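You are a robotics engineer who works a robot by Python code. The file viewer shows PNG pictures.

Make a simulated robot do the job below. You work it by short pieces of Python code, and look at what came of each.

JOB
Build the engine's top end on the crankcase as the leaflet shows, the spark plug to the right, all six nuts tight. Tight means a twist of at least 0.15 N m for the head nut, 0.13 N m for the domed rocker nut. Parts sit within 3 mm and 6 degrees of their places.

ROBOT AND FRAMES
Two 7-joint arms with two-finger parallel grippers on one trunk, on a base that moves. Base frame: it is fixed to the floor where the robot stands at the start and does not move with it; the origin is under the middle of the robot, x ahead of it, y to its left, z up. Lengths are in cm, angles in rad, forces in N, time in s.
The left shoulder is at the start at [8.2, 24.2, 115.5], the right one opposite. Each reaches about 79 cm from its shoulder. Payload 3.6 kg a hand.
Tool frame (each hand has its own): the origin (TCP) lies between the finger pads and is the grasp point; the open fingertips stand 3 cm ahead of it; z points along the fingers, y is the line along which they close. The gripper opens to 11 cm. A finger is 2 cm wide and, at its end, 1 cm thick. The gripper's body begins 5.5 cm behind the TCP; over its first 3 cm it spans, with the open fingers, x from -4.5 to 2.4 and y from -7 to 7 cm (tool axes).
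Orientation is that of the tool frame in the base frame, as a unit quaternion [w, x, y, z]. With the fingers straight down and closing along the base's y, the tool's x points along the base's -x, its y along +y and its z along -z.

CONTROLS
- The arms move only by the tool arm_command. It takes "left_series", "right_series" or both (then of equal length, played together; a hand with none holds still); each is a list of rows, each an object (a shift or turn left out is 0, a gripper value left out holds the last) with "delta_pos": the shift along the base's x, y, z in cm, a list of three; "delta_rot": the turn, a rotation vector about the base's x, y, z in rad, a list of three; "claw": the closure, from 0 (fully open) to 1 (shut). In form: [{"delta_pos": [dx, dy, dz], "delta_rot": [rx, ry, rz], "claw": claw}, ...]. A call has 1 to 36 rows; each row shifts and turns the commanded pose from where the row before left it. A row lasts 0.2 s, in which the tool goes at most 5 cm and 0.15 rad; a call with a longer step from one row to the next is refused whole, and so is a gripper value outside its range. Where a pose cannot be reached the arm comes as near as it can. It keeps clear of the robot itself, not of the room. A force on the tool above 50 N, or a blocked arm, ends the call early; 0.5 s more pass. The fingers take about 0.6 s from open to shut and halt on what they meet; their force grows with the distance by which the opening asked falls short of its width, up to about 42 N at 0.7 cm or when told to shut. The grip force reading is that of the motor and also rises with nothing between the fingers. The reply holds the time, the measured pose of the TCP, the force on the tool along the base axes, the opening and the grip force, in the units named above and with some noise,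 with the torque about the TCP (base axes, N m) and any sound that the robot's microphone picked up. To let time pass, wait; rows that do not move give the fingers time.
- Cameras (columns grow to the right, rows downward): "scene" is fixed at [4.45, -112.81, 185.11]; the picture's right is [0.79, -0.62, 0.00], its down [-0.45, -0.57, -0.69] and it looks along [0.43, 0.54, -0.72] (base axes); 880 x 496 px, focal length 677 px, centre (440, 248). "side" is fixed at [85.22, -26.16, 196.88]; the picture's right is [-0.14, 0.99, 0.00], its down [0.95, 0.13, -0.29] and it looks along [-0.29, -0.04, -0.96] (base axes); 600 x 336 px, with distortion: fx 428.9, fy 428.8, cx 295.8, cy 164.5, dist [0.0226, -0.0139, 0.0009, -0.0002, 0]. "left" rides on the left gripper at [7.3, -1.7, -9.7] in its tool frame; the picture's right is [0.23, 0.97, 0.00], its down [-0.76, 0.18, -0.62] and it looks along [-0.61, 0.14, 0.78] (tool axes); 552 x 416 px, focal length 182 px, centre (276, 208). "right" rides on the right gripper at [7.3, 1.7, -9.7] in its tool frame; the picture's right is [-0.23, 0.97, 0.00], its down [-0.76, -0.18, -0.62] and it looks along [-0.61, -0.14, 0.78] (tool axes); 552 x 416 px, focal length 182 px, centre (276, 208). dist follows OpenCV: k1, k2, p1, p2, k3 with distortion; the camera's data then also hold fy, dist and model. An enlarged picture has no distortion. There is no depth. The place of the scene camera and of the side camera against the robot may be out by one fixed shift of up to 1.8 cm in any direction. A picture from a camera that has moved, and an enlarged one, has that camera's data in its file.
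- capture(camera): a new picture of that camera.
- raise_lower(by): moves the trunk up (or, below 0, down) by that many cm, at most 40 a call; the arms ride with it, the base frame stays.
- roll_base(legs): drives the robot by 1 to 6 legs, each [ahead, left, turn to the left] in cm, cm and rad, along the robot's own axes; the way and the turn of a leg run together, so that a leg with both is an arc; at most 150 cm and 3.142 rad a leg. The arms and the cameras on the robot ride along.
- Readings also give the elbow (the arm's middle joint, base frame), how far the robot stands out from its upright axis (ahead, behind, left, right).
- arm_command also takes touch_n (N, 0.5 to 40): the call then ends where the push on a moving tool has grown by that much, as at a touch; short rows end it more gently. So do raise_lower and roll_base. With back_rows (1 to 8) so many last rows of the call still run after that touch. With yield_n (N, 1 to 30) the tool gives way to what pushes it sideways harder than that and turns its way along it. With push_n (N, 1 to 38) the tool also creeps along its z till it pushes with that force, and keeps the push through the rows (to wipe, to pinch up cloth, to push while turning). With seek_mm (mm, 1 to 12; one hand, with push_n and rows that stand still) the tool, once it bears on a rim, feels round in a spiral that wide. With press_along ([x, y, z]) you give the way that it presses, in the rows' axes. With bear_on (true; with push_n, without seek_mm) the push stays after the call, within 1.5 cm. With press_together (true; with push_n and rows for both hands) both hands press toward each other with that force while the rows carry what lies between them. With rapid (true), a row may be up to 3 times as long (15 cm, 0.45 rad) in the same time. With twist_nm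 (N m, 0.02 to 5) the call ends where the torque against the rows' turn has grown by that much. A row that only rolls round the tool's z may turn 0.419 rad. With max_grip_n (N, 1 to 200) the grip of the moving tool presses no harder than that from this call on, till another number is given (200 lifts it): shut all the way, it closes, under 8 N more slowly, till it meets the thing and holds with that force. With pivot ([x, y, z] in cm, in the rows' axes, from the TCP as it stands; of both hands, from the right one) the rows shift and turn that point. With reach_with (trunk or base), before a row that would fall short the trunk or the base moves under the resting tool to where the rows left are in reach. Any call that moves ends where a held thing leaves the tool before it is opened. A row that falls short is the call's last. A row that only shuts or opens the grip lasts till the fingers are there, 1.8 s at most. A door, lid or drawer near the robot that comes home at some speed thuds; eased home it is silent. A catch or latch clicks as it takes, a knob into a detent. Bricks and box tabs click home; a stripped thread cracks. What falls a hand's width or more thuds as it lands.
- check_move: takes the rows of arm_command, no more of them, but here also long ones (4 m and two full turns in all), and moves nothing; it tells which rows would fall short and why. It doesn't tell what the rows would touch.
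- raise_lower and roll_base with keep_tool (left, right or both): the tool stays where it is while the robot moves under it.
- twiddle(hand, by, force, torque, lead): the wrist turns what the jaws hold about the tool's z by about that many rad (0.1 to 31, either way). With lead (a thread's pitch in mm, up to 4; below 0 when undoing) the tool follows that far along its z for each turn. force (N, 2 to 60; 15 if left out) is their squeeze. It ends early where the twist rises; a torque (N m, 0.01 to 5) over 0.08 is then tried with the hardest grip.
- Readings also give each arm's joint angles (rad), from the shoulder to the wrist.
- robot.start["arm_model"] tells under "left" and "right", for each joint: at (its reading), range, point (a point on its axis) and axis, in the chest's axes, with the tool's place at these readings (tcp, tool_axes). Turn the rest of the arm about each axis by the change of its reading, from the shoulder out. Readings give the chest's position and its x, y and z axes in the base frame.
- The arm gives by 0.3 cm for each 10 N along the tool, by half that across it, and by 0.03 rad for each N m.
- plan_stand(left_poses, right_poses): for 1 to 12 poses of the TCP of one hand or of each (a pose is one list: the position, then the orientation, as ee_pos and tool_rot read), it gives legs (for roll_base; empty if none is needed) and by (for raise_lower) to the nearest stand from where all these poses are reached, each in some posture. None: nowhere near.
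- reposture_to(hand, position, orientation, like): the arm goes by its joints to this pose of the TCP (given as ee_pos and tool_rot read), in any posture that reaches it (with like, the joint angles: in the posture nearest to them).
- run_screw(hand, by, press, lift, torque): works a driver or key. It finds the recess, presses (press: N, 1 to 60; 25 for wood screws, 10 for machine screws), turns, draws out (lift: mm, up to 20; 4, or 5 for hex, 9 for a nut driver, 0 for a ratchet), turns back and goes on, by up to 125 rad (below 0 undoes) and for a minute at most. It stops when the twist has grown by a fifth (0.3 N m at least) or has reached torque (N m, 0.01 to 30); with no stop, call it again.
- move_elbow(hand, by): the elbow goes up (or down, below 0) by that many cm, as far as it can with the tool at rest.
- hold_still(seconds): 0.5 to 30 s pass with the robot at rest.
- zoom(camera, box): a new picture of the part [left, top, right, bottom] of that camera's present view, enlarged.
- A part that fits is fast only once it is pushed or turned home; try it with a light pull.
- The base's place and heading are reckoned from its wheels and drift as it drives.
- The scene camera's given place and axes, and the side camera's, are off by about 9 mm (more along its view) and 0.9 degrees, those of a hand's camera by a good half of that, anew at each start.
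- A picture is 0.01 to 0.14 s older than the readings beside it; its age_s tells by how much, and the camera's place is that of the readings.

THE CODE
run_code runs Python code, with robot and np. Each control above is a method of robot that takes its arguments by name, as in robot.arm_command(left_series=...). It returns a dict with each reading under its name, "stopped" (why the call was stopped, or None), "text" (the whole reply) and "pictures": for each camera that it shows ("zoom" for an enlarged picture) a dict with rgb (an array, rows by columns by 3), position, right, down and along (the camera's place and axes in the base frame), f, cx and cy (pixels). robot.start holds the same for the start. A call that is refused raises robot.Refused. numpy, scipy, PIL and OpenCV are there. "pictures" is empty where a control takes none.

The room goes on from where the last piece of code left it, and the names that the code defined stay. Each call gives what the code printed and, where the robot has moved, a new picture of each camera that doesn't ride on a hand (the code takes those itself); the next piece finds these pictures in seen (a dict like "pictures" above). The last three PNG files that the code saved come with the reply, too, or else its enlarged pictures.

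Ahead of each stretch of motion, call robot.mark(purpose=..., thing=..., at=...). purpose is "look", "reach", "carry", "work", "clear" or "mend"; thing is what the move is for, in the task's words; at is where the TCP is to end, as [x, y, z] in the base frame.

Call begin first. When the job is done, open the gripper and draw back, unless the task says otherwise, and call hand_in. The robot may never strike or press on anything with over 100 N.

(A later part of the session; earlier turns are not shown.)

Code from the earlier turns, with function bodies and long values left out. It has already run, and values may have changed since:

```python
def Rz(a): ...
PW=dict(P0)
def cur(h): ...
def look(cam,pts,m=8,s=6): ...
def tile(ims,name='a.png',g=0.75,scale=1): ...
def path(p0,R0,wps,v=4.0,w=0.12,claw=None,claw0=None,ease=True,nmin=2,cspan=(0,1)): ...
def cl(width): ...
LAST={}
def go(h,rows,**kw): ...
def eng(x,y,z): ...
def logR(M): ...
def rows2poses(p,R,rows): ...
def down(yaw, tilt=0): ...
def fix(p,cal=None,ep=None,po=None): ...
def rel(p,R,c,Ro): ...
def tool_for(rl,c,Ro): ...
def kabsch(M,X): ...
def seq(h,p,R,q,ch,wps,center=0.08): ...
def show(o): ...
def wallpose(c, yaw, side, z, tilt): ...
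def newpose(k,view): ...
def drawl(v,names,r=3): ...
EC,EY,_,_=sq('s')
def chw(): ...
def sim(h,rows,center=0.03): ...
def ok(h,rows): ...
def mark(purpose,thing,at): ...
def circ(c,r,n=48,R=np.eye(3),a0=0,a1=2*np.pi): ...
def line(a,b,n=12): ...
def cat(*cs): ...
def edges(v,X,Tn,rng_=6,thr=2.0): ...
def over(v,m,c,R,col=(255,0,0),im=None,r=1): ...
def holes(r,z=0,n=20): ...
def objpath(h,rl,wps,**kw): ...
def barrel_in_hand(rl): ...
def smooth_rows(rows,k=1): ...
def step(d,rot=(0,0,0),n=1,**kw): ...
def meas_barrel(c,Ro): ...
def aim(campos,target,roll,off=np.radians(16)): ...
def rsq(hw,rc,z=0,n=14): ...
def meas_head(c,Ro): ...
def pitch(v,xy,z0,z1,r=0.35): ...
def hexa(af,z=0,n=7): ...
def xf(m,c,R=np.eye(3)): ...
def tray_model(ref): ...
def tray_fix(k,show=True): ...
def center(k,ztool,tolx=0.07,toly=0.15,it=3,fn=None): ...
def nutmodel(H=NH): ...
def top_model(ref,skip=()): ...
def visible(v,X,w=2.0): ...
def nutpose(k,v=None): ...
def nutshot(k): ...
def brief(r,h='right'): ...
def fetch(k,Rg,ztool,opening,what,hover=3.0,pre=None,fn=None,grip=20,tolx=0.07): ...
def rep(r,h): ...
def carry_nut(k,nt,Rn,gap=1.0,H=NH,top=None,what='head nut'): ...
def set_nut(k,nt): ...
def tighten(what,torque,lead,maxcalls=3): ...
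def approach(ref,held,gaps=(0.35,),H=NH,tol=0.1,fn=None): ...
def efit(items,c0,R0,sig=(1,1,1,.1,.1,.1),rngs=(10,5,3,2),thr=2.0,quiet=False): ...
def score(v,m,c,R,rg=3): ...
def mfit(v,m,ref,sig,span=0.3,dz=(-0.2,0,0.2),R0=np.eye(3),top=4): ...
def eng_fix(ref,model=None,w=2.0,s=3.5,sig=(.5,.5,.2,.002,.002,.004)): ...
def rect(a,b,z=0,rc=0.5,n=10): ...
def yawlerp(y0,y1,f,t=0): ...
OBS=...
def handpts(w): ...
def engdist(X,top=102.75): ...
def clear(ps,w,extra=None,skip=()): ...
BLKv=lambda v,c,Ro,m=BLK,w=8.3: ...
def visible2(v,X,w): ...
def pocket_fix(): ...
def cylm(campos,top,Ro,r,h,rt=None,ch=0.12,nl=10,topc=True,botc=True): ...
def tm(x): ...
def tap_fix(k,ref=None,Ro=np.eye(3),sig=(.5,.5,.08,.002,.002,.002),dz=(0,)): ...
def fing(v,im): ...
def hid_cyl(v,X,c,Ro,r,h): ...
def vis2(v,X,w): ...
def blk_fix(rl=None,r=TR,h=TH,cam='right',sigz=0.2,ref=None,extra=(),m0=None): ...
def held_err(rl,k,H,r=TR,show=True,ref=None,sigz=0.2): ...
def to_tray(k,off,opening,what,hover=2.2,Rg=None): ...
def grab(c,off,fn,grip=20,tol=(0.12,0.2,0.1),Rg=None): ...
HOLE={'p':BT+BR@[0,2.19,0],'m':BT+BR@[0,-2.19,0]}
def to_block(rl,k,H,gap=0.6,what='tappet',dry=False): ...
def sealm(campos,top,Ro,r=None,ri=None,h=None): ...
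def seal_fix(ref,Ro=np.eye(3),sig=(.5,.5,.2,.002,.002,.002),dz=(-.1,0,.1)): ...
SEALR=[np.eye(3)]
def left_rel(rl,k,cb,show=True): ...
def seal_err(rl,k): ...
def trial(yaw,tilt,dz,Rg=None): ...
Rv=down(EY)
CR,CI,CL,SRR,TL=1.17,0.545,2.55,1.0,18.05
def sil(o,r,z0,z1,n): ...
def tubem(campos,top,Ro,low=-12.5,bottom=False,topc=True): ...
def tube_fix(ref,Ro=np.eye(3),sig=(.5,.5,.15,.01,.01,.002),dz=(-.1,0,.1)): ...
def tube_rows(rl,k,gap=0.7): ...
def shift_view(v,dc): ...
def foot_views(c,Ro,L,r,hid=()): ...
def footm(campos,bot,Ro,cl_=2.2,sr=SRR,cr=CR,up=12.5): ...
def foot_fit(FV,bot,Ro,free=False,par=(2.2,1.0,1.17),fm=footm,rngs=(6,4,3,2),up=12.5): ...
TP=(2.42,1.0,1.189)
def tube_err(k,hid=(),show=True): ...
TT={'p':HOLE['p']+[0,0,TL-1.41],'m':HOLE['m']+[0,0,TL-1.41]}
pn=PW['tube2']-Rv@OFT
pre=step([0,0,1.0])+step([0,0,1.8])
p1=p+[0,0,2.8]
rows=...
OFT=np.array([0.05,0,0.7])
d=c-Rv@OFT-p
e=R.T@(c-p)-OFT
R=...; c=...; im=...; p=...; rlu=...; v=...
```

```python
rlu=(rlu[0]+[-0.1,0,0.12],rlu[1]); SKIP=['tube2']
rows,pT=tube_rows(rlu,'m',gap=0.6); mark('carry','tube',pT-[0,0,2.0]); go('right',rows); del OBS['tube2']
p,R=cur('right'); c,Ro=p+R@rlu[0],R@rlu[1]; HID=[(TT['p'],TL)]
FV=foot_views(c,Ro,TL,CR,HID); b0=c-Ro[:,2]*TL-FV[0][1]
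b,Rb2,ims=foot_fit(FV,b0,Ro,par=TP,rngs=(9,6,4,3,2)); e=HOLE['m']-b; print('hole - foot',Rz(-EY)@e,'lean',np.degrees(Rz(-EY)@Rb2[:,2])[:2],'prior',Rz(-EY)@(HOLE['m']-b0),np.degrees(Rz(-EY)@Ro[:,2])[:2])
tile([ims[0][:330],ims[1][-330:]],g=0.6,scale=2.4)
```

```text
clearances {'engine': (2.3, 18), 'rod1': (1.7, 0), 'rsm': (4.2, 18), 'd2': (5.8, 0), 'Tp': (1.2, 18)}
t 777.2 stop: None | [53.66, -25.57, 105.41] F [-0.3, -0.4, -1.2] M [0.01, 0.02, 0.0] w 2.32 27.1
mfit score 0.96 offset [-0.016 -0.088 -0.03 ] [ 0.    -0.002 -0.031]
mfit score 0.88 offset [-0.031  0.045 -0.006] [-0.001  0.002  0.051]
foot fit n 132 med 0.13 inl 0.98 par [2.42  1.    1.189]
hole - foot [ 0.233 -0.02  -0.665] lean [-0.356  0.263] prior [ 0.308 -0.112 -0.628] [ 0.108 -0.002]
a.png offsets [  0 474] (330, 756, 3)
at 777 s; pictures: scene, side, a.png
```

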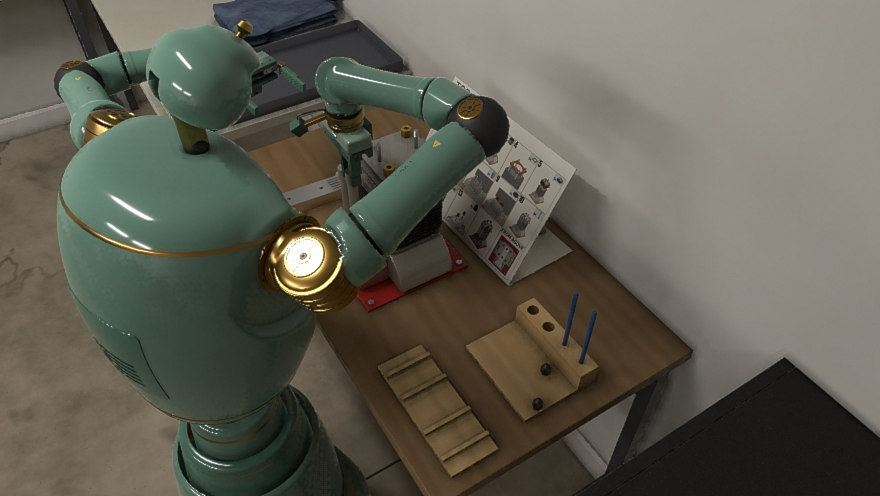

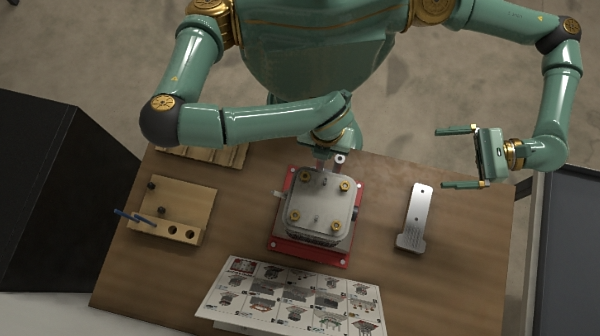

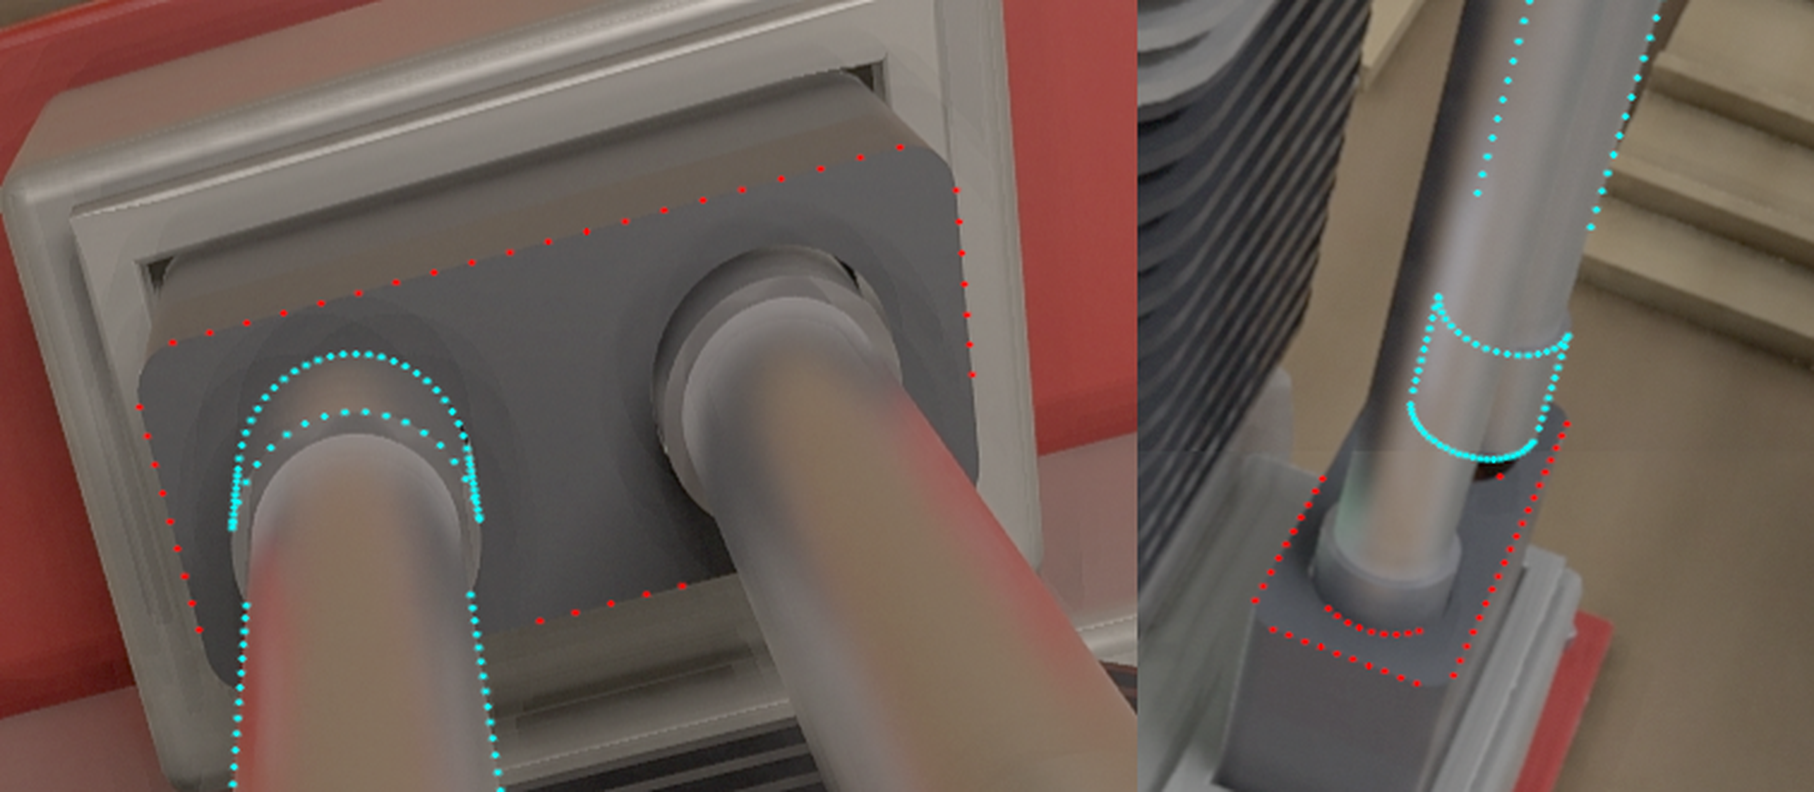

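```python
p,R=cur('right'); rlf=rel(p,R,b+FV[0][1],Rb2)
rlf=(0.5*(rlf[0]+rel(c-Ro@(np.zeros(3))-R@rlu[0],R,b+FV[0][1],Rb2)[0]),rlf[1])
go('right',step([e[0]*.75,e[1]*.75,e[2]+0.15])+[{},{}]); e,Rb2=tube_err('m',HID)
if np.hypot(e[0],e[1])>0.04:
    go('right',step([e[0]*.8,e[1]*.8,min(0,e[2]+0.08)])+[{},{}]); e,Rb2=tube_err('m',HID)
```

```text
t 777.9 stop: None | [53.89, -25.58, 104.96] F [0.5, -0.1, -1.0] M [-0.03, -0.03, -0.02] w 2.32 26.9
mfit score 0.97 offset [ 0.07  -0.05  -0.041] [-0.003 -0.005  0.02 ]
mfit score 0.91 offset [-0.024  0.053 -0.013] [0.001 0.    0.046]
foot fit n 135 med 0.12 inl 0.97 par [2.42  1.    1.189]
hole - foot [-0.034  0.013 -0.216] lean [-0.257  0.199] prior [-0.051  0.017 -0.176]
a.png offsets [  0 480] (330, 750, 3)
at 778 s; pictures: scene, side, a.png
```

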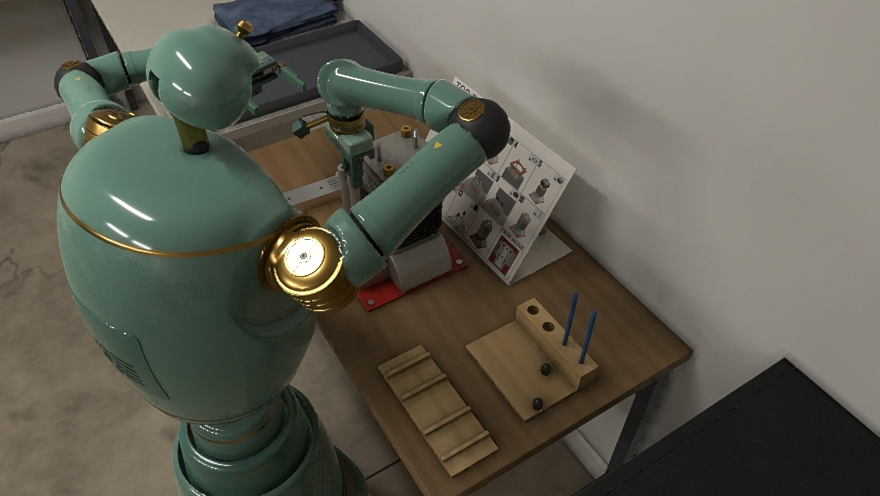

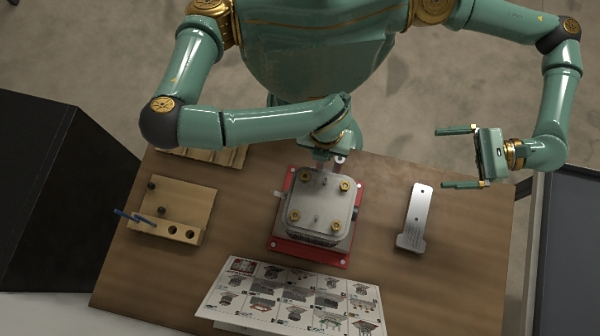

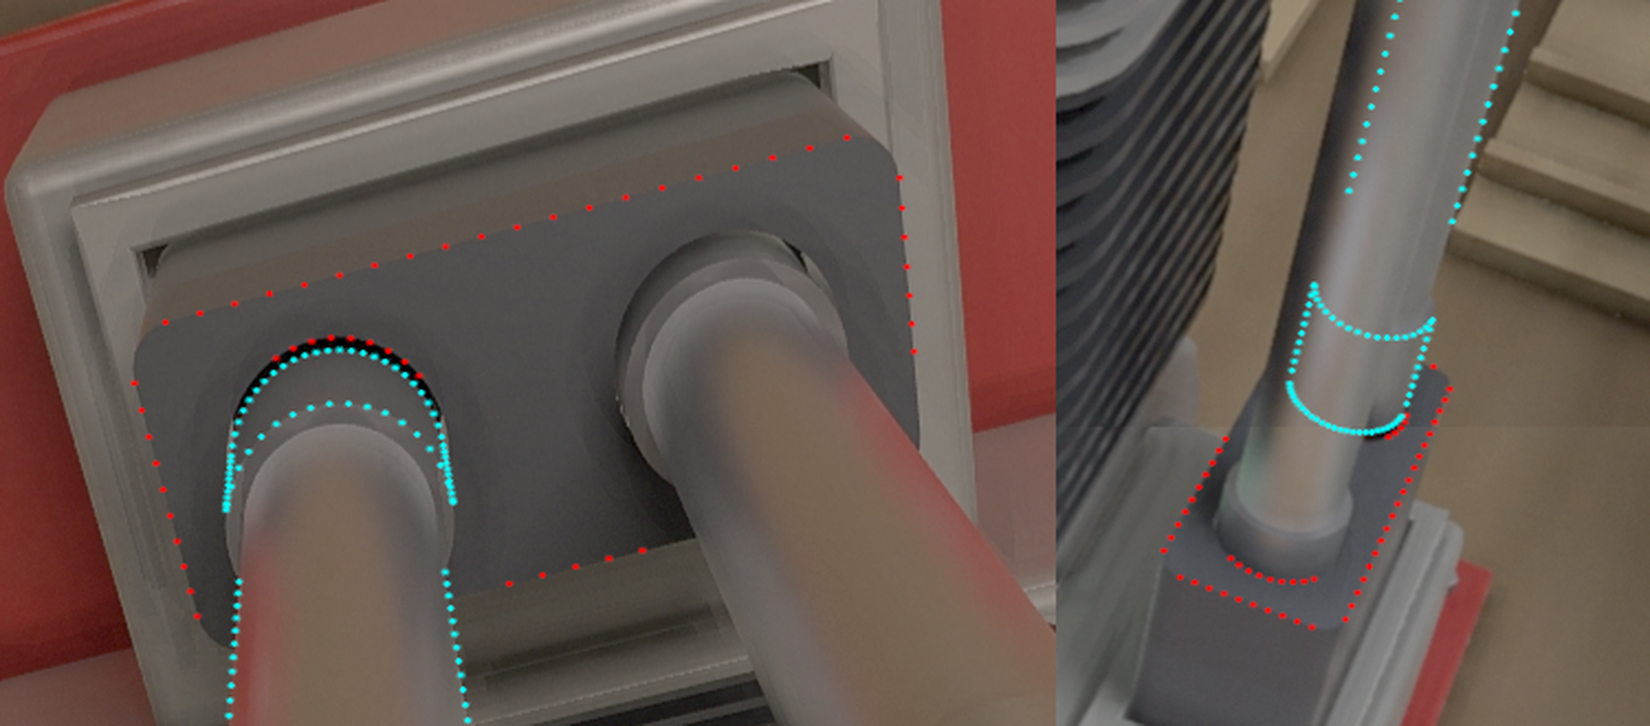

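```python
r=go('right',step([e[0]*.7,e[1]*.7,-0.08])+step([0,0,-0.27],n=5)+step([0,0,-0.95],n=5)+step([0,0,-0.5],n=4),touch_n=4)
e,Rb2=tube_err('m',HID)
```

```text
t 780.1 stop: stopped in row 8 (right hand): the force on the tool changed by as much as was asked; the commanded pose now lies on the row's line, as far along as the tool got | [54.06, -25.47, 104.77] F [-0.1, -0.1, -1.3] M [0.01, -0.02, -0.01] w 2.32 27.0
mfit score 0.97 offset [ 0.014 -0.138  0.033] [-0.001 -0.005  0.002]
mfit score 0.86 offset [-0.025  0.047 -0.016] [ 0.005 -0.001  0.087]
foot fit n 134 med 0.11 inl 0.99 par [2.42  1.    1.189]
hole - foot [-0.127 -0.104 -0.046] lean [-0.258  0.241] prior [-0.147 -0.1    0.006]
a.png offsets [  0 480] (330, 750, 3)
at 780 s; pictures: scene, side, a.png
```

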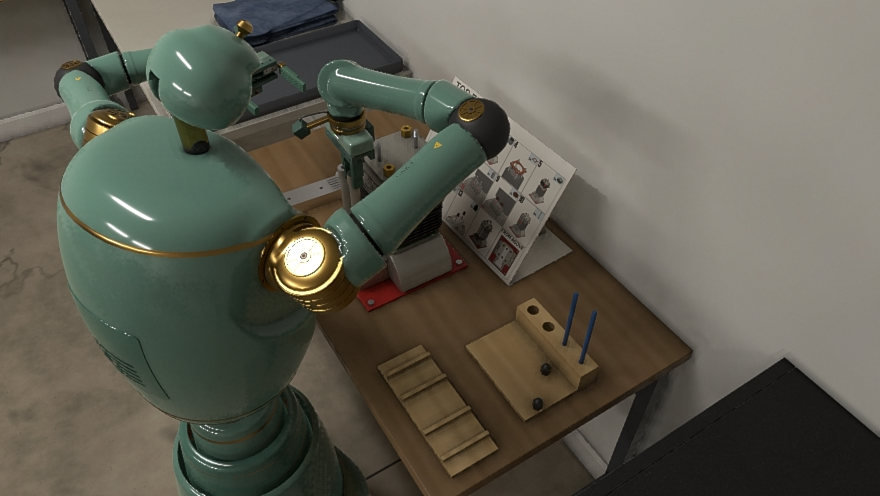

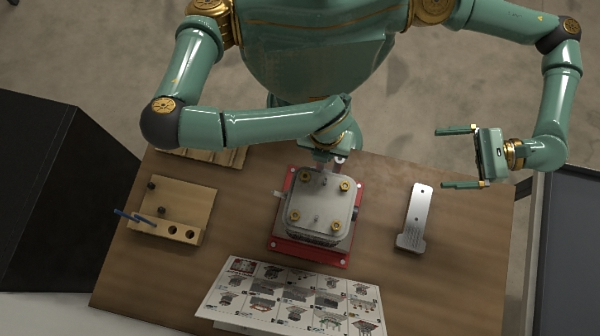

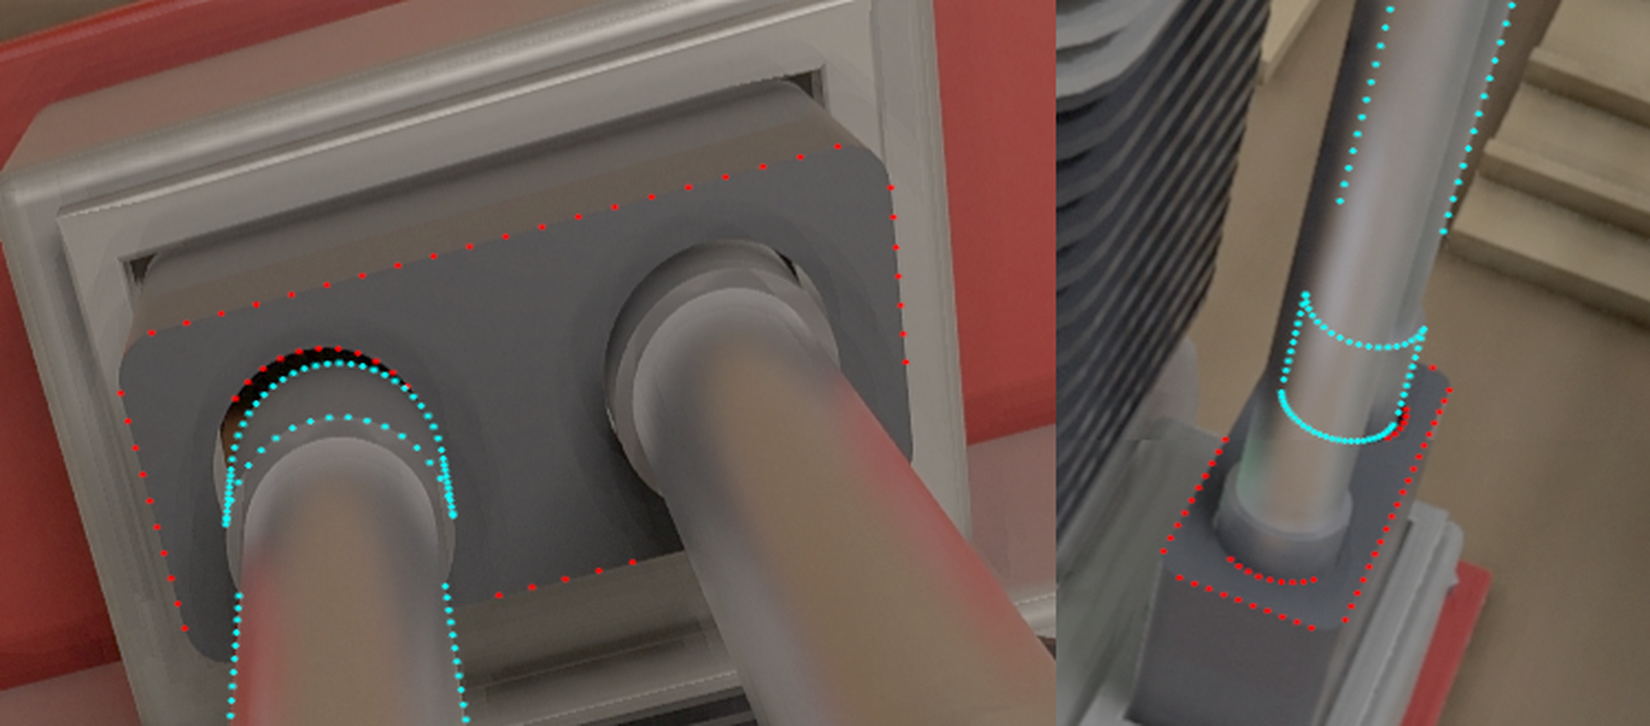

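```python
go('right',step([e[0]*.85,e[1]*.85,0.01])+[{},{}]); e,Rb2=tube_err('m',HID)
if np.hypot(e[0],e[1])<0.08:
    r=go('right',step([e[0]*.8,e[1]*.8,-0.02])+step([0,0,-0.2],n=3)+step([0,0,-0.9],n=5)+step([0,0,-0.5],n=4),touch_n=4)
    e,Rb2=tube_err('m',HID)
```

```text
t 780.8 stop: None | [53.9, -25.64, 104.86] F [0.7, -0.8, -0.9] M [0.02, 0.02, 0.01] w 2.32 27.0
mfit score 0.97 offset [ 0.066 -0.064  0.019] [-0.    -0.005 -0.046]
mfit score 0.79 offset [-0.024  0.051 -0.014] [ 0.004 -0.002  0.074]
foot fit n 126 med 0.12 inl 0.94 par [2.42  1.    1.189]
hole - foot [ 0.026  0.037 -0.02 ] lean [-0.308  0.226] prior [ 0.022  0.042 -0.022]
a.png offsets [  0 474] (330, 750, 3)
t 783.9 stop: None | [53.91, -25.66, 103.3] F [0.4, -0.3, 1.0] M [-0.05, -0.09, 0.0] w 2.32 27.0
mfit score 0.90 offset [-0.099 -0.086 -0.018] [-0.001 -0.007 -0.05 ]
mfit score 0.93 offset [-0.032  0.049 -0.018] [ 0.004 -0.002  0.06 ]
foot fit n 92 med 0.12 inl 0.98 par [2.42  1.    1.189]
hole - foot [-0.016  0.06   1.435] lean [-0.451  0.127] prior [-0.029  0.077  1.452]
a.png offsets [  0 492] (330, 756, 3)
at 784 s; pictures: scene, side, a.png
```

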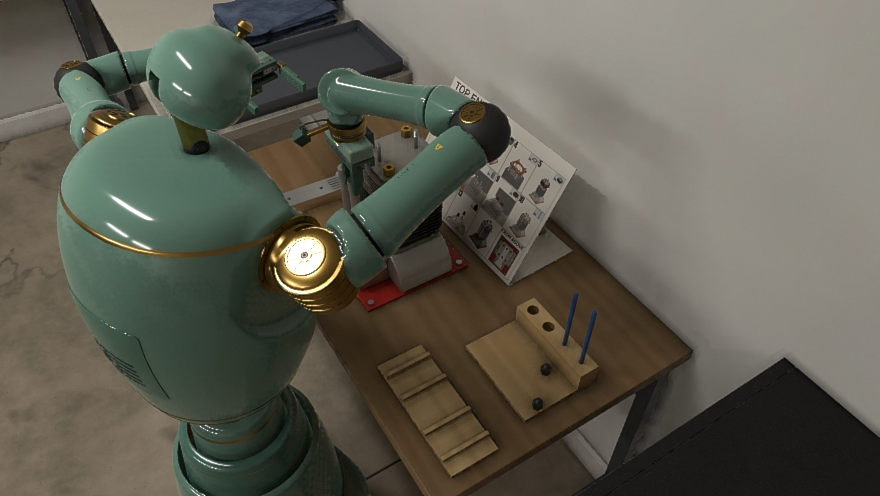

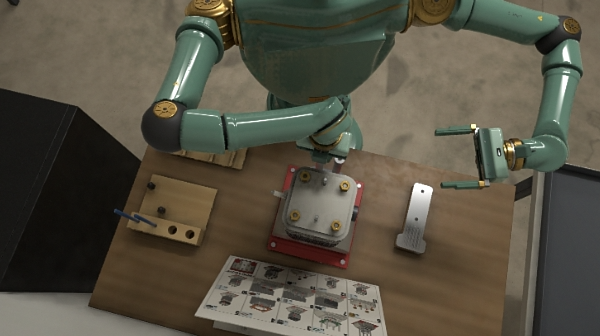

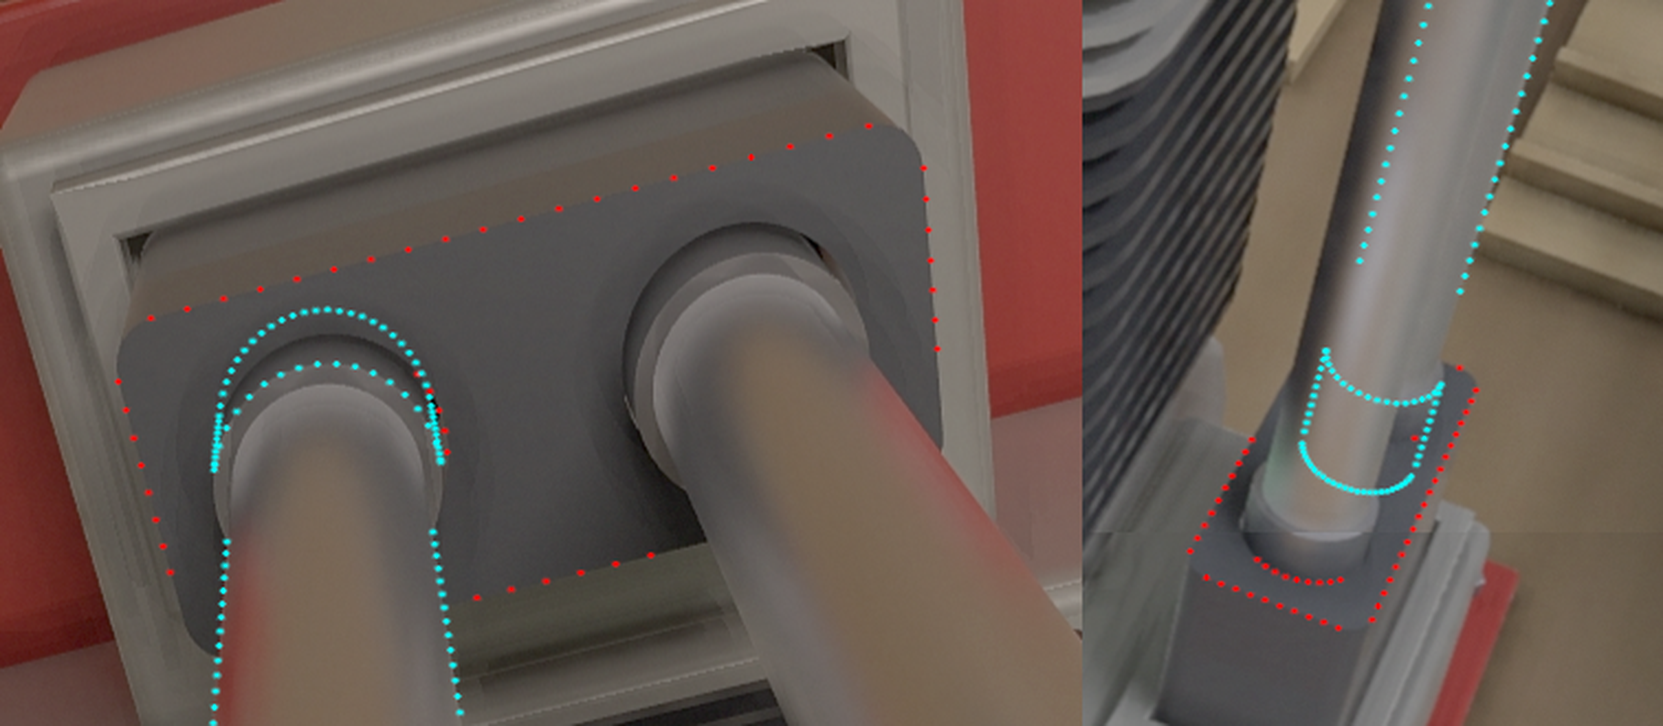

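```python
p,R=cur('right'); mark('clear','tube',p+[0,0,3.6]); go('right',[{'claw':cl(3.1)},{}])
c,v,im=tube_fix(TT['m']); print('tube top - place',c-TT['m']); tile([fing(v,im)],'b.png',g=0.7)
OBS['Tm']=(TT['m']-[0,0,1.0],TT['m']-[0,0,16],1.2)
OFR=np.array([0,0,1.35]); p,R=cur('right'); pn=PW['rod1']-Rv@OFR
pre=step([0,0,1.0])+step([0,0,1.8]); p1=p+[0,0,2.8]
rows=pre+path(p1,Rv,[(p1+[-0.2,-2,1.3],Rv),([55.8,-38,106],Rv),([64,-56,103],Rv),(pn+[-1,1,4.2],Rv),(pn+[0,0,2.8],Rv)],v=4.2,claw=cl(2.2),claw0=cl(3.1),cspan=(0.3,0.6))
assert ok('right',rows); assert clear(rows2poses(p,R,rows)[2:],3.1,skip=('rod1',))>0.5
mark('reach','pushrod',pn); go('right',rows,max_grip_n=200)
RR,RL=0.45,19.82
def rodm(campos,top,Ro,low=-14.5,r=None,tip=False,cap_=True,L=None):
    r=r or RR; L=L or RL; o=Ro.T@(campos-top); ms=[sil(o,r,-r-0.2,low,34)]
    for on,cz,sg in((cap_,-r,1),(tip,-L+r,-1)):
        if not on: continue
        w=o-[0,0,cz]; w/=np.linalg.norm(w); u=np.cross([0,0,1],w); u/=np.linalg.norm(u); t=np.cross(w,u); t*=np.sign(t[2])*sg
        ms.append(circ([0,0,cz],r,18,R=np.stack([u,t,w],1),a0=0.1,a1=np.pi))
    return cat(*ms)
def rod_fix(ref,Ro=np.eye(3),sig=(.5,.5,.1,.02,.004,.002),dz=(0,)):
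    p,R=cur('right'); v=look('right',np.array([ref,ref-[0,0,15.5],p+R@[1,2.2,3],p+R@[1,-2.2,3],p+R@[-1.3,0,0.7]]),14,6)
    m=rodm(fix(v)['position'],ref,Ro); k=vis2(v,ref+m[0]@Ro.T,LAST['right_gripper_width']+0.1); m=(m[0][k],m[1][k])
    c,Ro=mfit(v,m,ref,sig,R0=Ro,dz=dz); SEALR[0]=Ro; return c,v,over(v,m,c,Ro)
c,v,im=rod_fix(PW['rod1']); p,R=cur('right'); print(R.T@(c-p),np.degrees(R.T@SEALR[0][:,2])); tile([v,fing(v,im)],g=0.7,scale=1.3)
```

```text
t 784.7 stop: None | [53.94, -25.71, 103.19] F [-0.8, -0.1, 0.0] M [0.02, -0.01, -0.02] w 3.13 0.0
mfit score 0.91 offset [-0.035 -0.182  0.035] [-0.121 -0.567  0.   ]
tube top - place [-0.035 -0.182  0.035]
b.png offsets [0] (654, 558, 3)
clearances {'engine': (2.0, 2), 'plug': (5.8, 4), 'rod2': (2.2, 13), 'rsm': (5.3, 0), 'Tp': (2.9, 0), 'Tm': (1.2, 0)}
t 788.4 stop: None | [72.37, -68.1, 98.95] F [-0.4, -0.4, -0.2] M [0.03, -0.01, -0.01] w 2.18 0.1
mfit score 0.83 offset [ 0.106 -0.265  0.016] [-0.02 -0.   -0.  ]
[-0.243 -0.212  4.138] [  0.105   0.25  -57.295]
a.png offsets [  0 510] (672, 1020, 3)
at 788 s; pictures: scene, side, b.png, a.png
```

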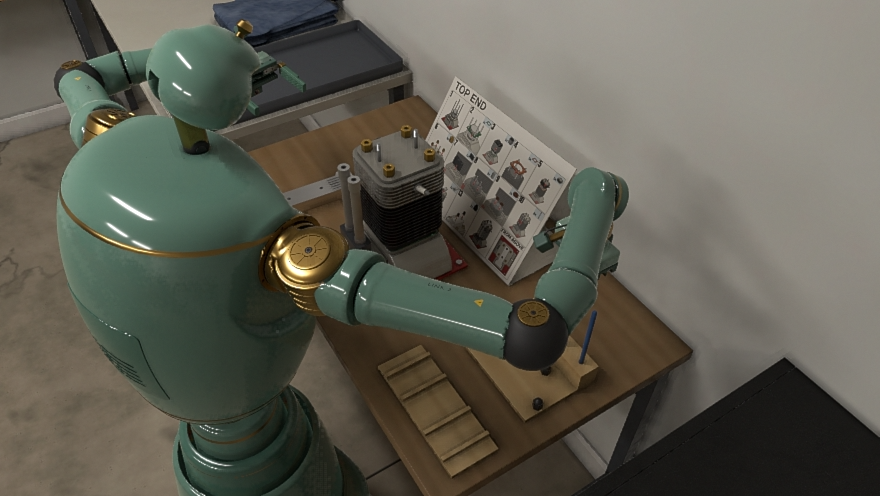

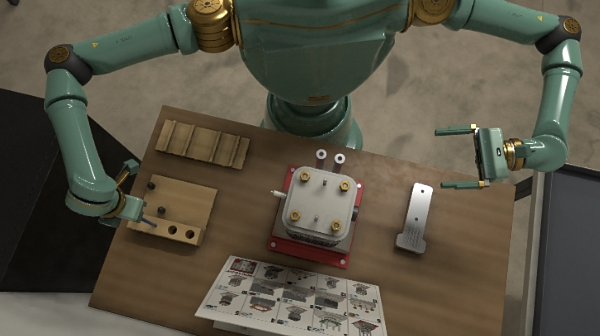

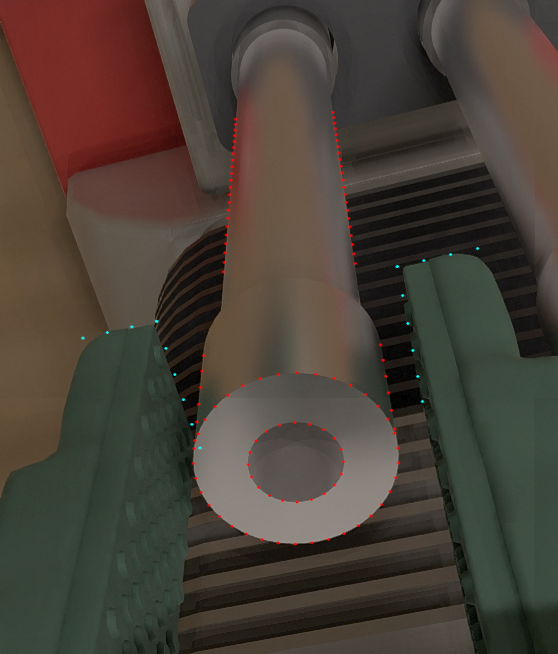

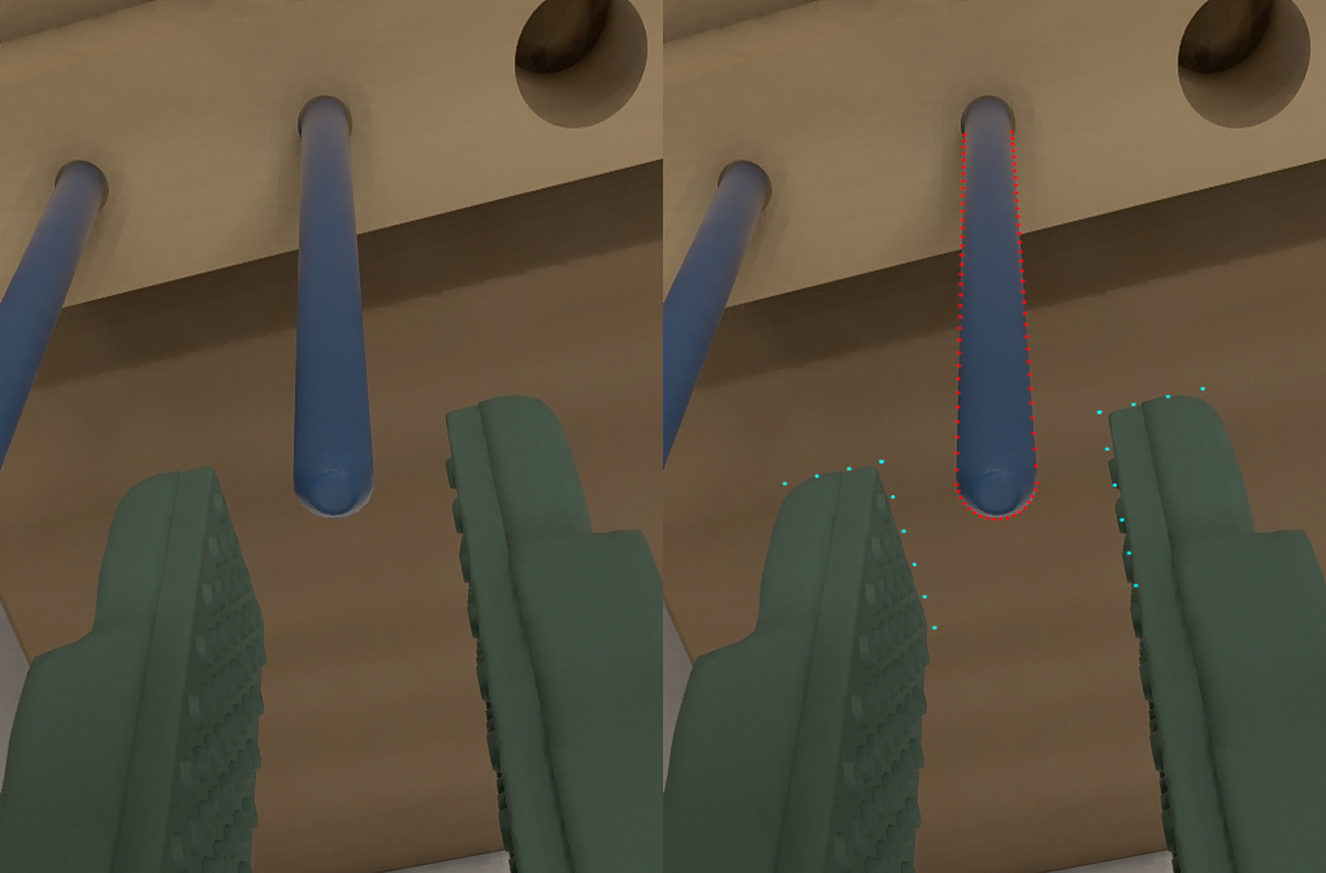

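```python
OFR=np.array([0,0,1.25]); d=c-Rv@OFR-p; print(d)
go('right',step([d[0]*.6,d[1]*.6,d[2]*.3],logR(Rv@R.T))+step([d[0]*.15,d[1]*.15,d[2]*.45])+step([0,0,d[2]*.25])+[{}])
p,R=cur('right'); c,v,im=rod_fix(p+R@OFR); p,R=cur('right'); e=R.T@(c-p)-OFR; print('in tool err',e)
if abs(e[0])<0.25 and abs(e[1])<0.13 and abs(e[2])<0.3:
    go('right',[{'claw':1.0}],max_grip_n=25)
    p,R=cur('right'); c,v,im=rod_fix(p+R@(OFR+e*[1,0,1])); p,R=cur('right'); print('in tool',R.T@(c-p),np.degrees(R.T@SEALR[0][:,2])); rlr=rel(p,R,c,np.eye(3))
tile([fing(v,im)],g=0.7)
```

```text
[ 0.213 -0.22  -2.889]
t 789.5 stop: None | [72.68, -68.11, 96.03] F [0.4, 0.3, 0.5] M [-0.01, 0.0, 0.01] w 2.18 0.1
mfit score 0.76 offset [ 0.006 -0.084 -0.025] [ 0.094 -0.044  0.   ]
in tool err [-0.015 -0.083  0.025]
t 791.0 stop: None | [72.64, -68.09, 96.04] F [-0.2, 0.5, 0.5] M [-0.02, -0.05, -0.01] w 0.79 32.8
mfit score 0.86 offset [ 0.013  0.01  -0.024] [-0.132 -0.045 -0.   ]
in tool [-0.027  0.011  1.299] [ -0.164   0.148 -57.295]
a.png offsets [0] (648, 510, 3)
at 791 s; pictures: scene, side, a.png
```

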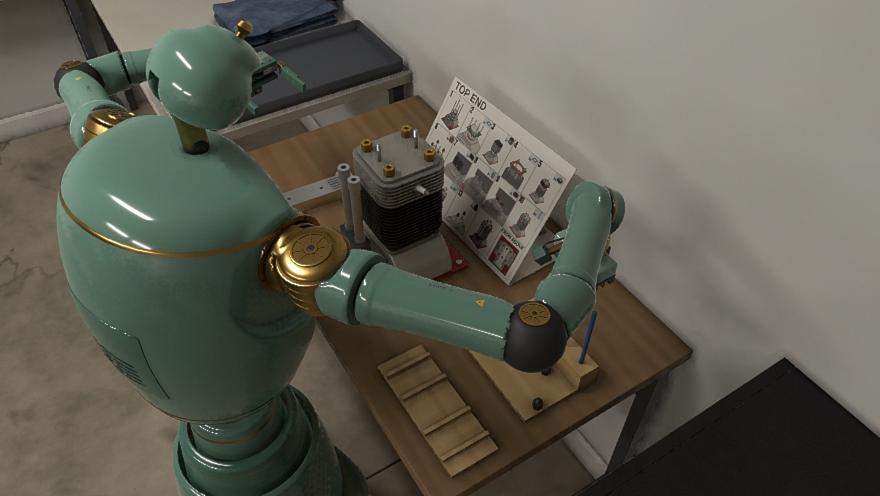

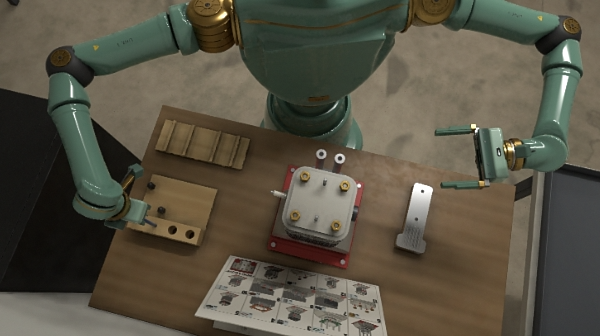

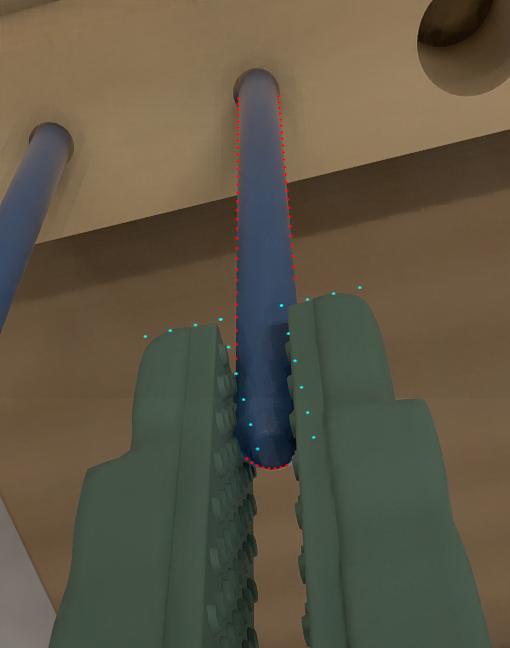

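```python
c0,Rc=chw(); pl,Rl=cur('left'); ql=np.array(LAST['left_joint angles'])
RBc=(PW['r_m']+PW['r_p'])/2; dv=PW['r_p']-PW['r_m']; ryaw=np.arctan2(dv[1],dv[0]); print(ryaw,np.linalg.norm(dv))
for dz in(0,14,18):
    ch=(c0+[0,0,dz],Rc)
    for y0,y1,name in((np.pi+ryaw,EY,'pick 171, place -6'),(ryaw,EY+np.pi,'pick -9, place 174')):
        for sgn in(1,-1):
            pk=RBc+Rz(ryaw)@[1.5,0,1.0]; pe=eng(-1.5,0,107)
            W=[(pk+[0,0,14],down(y0)),(pk,down(y0)),(pk+[0,0,12],down(y0+sgn*0.8)),(np.array([58,-4,106]),down(y0+sgn*2.0)),(pe+[0,8,8],down(y1)),(pe+[0,0,6],down(y1)),(pe,down(y1))]
            o=seq('left',pl+[0,0,dz],Rl,ql,ch,W,center=0.05)
            print(dz,name,sgn,'err',[round(float(x[1]),1) for x in o],'mar',[round(float(x[2]),2) for x in o],'j7',[round(float(x[0][6]),2) for x in o])
```

```text
-0.15730069105713906 8.368889609461082
0 pick 171, place -6 1 err [0.0, 0.0, 0.0, 0.0, 0.0, 0.0, 1.9] mar [0.47, 0.58, 0.59, 0.61, 0.0, 0.0, 0.0] j7 [0.0, 0.11, 0.83, 2.07, 3.0, 3.0, 3.0]
0 pick 171, place -6 -1 err [0.0, 0.0, 0.0, 0.0, 0.0, 0.0, 0.0] mar [0.47, 0.58, 0.61, 0.61, 0.01, 0.07, 0.19] j7 [0.0, 0.11, -0.71, -1.86, -2.99, -2.85, -2.73]
0 pick -9, place 174 1 err [3.9, 0.0, 0.0, 0.0, 0.0, 0.0, 0.0] mar [0.01, 0.06, 0.24, 0.61, 0.65, 0.45, 0.46] j7 [-2.97, -2.86, -2.2, -1.02, 0.13, 0.28, 0.39]
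0 pick -9, place 174 -1 err [3.9, 0.0, 12.6, 29.3, 33.3, 9.5, 2.7] mar [0.01, 0.06, 0.02, 0.02, 0.02, 0.0, 0.0] j7 [-2.97, -2.86, -2.98, -2.98, -2.22, -2.37, -2.43]
14 pick 171, place -6 1 err [0.0, 0.0, 0.0, 0.0, 2.9, 6.4, 8.0] mar [0.52, 0.56, 0.55, 0.54, 0.04, 0.04, 0.04] j7 [0.1, 0.09, 0.9, 2.2, 2.96, 2.96, 2.96]
14 pick 171, place -6 -1 err [0.0, 0.0, 0.0, 0.0, 0.0, 0.0, 0.0] mar [0.52, 0.56, 0.61, 0.6, 0.27, 0.32, 0.41] j7 [0.1, 0.09, -0.61, -1.67, -2.73, -2.61, -2.55]
14 pick -9, place 174 1 err [0.3, 0.0, 0.0, 0.0, 0.0, 0.0, 0.0] mar [0.0, 0.09, 0.22, 0.6, 0.61, 0.48, 0.47] j7 [-2.88, -2.91, -2.11, -0.87, 0.35, 0.48, 0.54]
14 pick -9, place 174 -1 err [0.3, 0.0, 7.6, 25.1, 25.7, 23.6, 26.3] mar [0.0, 0.09, 0.0, 0.0, 0.0, 0.0, 0.0] j7 [-2.88, -2.91, -3.0, -3.0, -3.0, -3.0, -3.0]
18 pick 171, place -6 1 err [0.0, 0.0, 0.0, 0.0, 5.7, 8.9, 10.0] mar [0.55, 0.56, 0.55, 0.52, 0.05, 0.05, 0.05] j7 [0.11, 0.04, 0.91, 2.22, 2.95, 2.95, 2.95]
18 pick 171, place -6 -1 err [0.0, 0.0, 0.0, 0.0, 0.0, 0.0, 0.0] mar [0.55, 0.56, 0.64, 0.62, 0.32, 0.37, 0.43] j7 [0.11, 0.04, -0.61, -1.63, -2.68, -2.57, -2.52]
18 pick -9, place 174 1 err [1.4, 0.0, 0.0, 0.0, 0.0, 0.0, 0.0] mar [0.0, 0.02, 0.17, 0.59, 0.64, 0.48, 0.46] j7 [-2.86, -2.98, -2.11, -0.84, 0.38, 0.51, 0.56]
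18 pick -9, place 174 -1 err [1.4, 0.0, 9.4, 31.3, 33.4, 21.7, 24.4] mar [0.0, 0.02, 0.0, 0.0, 0.0, 0.0, 0.0] j7 [-2.86, -2.98, -3.0, -3.0, -3.0, -2.66, -2.85]
at 791 s; pictures: none, as the robot has not moved
```

```python
pT,RT=tool_for(rlr,TT['p']+[0,0,RL+1.0],np.eye(3)); mark('carry','pushrod',pT-[0,0,19])
go('right',sum([step([0,0,z]) for z in(0.7,1.3,1.7,1.7,1.2)],[]))
r=robot.raise_lower(by=18); rep(r,'right'); print(r['chest position'],r['left_ee_pos'],r['right_joint angles'])
del OBS['rod1']
def rod_rows(rl,k,gap=1.0,lift=0):
    p,R=cur('right'); pT,RT=tool_for(rl,TT[k]+[0,0,RL+gap],np.eye(3))
    pre=sum([step([0,0,z]) for z in(0.7,1.3,1.8,2.3)],[]) if lift else []; p1=p+[0,0,6.1 if lift else 0]
    wps=([(p1+[-1.5,1.0,3.0],R)] if lift else [])+[([62.5,-50,121.5],RT),([55,-37,pT[2]+1.0],RT),(pT+[-0.3,-3,0.9],RT),(pT,RT)]
    rows=pre+path(p1,R,wps,v=4.0); ps=rows2poses(p,R,rows)
    ex=np.array([rl[0]+[0,0,z] for z in np.arange(0,RL+.1,0.991)])
    print(clear(ps,0.9,extra=ex,skip=SKIP)); print([np.round(a+b@(rl[0]+[0,0,RL]),1).tolist() for a,b in ps]); sim('right',rows); print(ok('right',rows)); return rows,pT
SKIP=[]; rows,pT=rod_rows(rlr,'p')
```

```text
t 792.7 stop: None | [72.69, -68.36, 102.62] F [-0.9, 0.2, 0.1] M [0.01, 0.02, 0.01] w 0.79 32.5
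t 795.5 stop: None | [72.77, -68.21, 120.56] F [-0.1, -0.5, -0.6] M [0.03, 0.02, 0.0] w 0.79 32.4
[18.96, -31.54, 133.76] [53.12, 2.67, 126.16] [1.606, 1.239, -1.367, 1.487, 2.314, -2.194, 1.374]
clearances {'engine': (3.4, 12), 'Tp': (0.8, 15), 'Tm': (1.8, 13)}
0.8
[[72.1, -67.1, 99.4], [70.7, -64.5, 99.5], [68.9, -61.2, 99.6], [67.1, -57.9, 99.8], [65.2, -54.7, 100.0], [63.4, -51.4, 100.3], [61.5, -48.2, 100.7], [59.5, -45.4, 101.8], [57.5, -42.5, 103.1], [55.8, -39.4, 104.3], [54.9, -35.8, 104.6], [54.5, -32.2, 104.6], [54.2, -28.5, 104.6], [54.0, -24.8, 104.5], [54.2, -22.3, 104.0], [54.3, -21.2, 103.6]]
model: err 0.00 margin 0.31 [ 1.98  0.18 -1.66  1.68  2.49 -1.83  2.41]
True
at 796 s; pictures: scene, side
```

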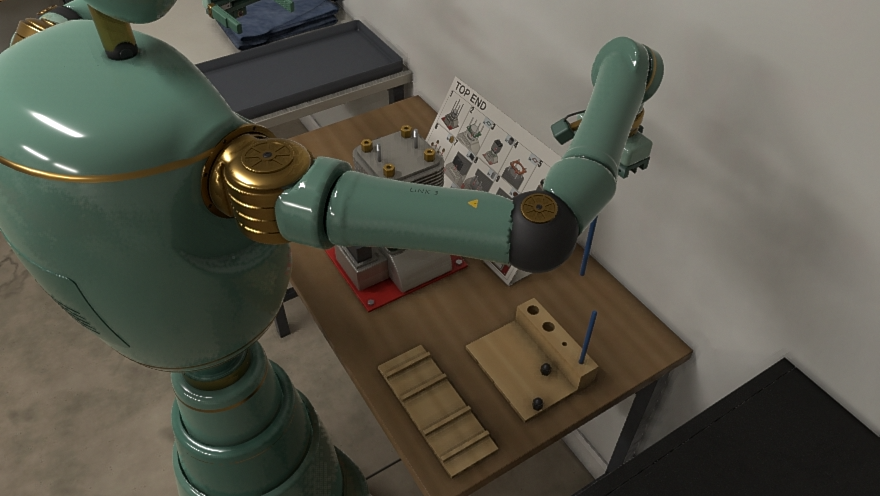

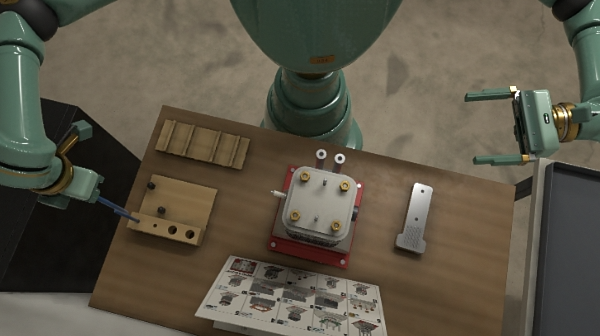

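```python
go('right',rows)
p,R=cur('right'); c,Ro=p+R@rlr[0],R@rlr[1]
TOPS=cat(*[cat(circ(TT[k]-TT['p'],1.189,36),circ(TT[k]-TT['p'],0.555,20)) for k in 'pm'])
ims=[]
for cam in('right','left'):
    v=look(cam,np.vstack([TT['p']+TOPS[0],c-Ro[:,2]*8]),10,6); m=rodm(fix(v)['position'],c,Ro,low=-RL+0.5,tip=True,cap_=False)
    ims+=[v,over(v,m,c,Ro,(0,255,255),over(v,TOPS,TT['p'],np.eye(3)))]
tile(ims,g=0.65,scale=1.5)
```

```text
t 799.2 stop: None | [54.36, -20.98, 124.76] F [0.6, 0.3, -0.5] M [0.01, 0.0, 0.0] w 0.79 32.6
a.png offsets [  0 360 720 942] (402, 1164, 3)
at 799 s; pictures: scene, side, a.png
```

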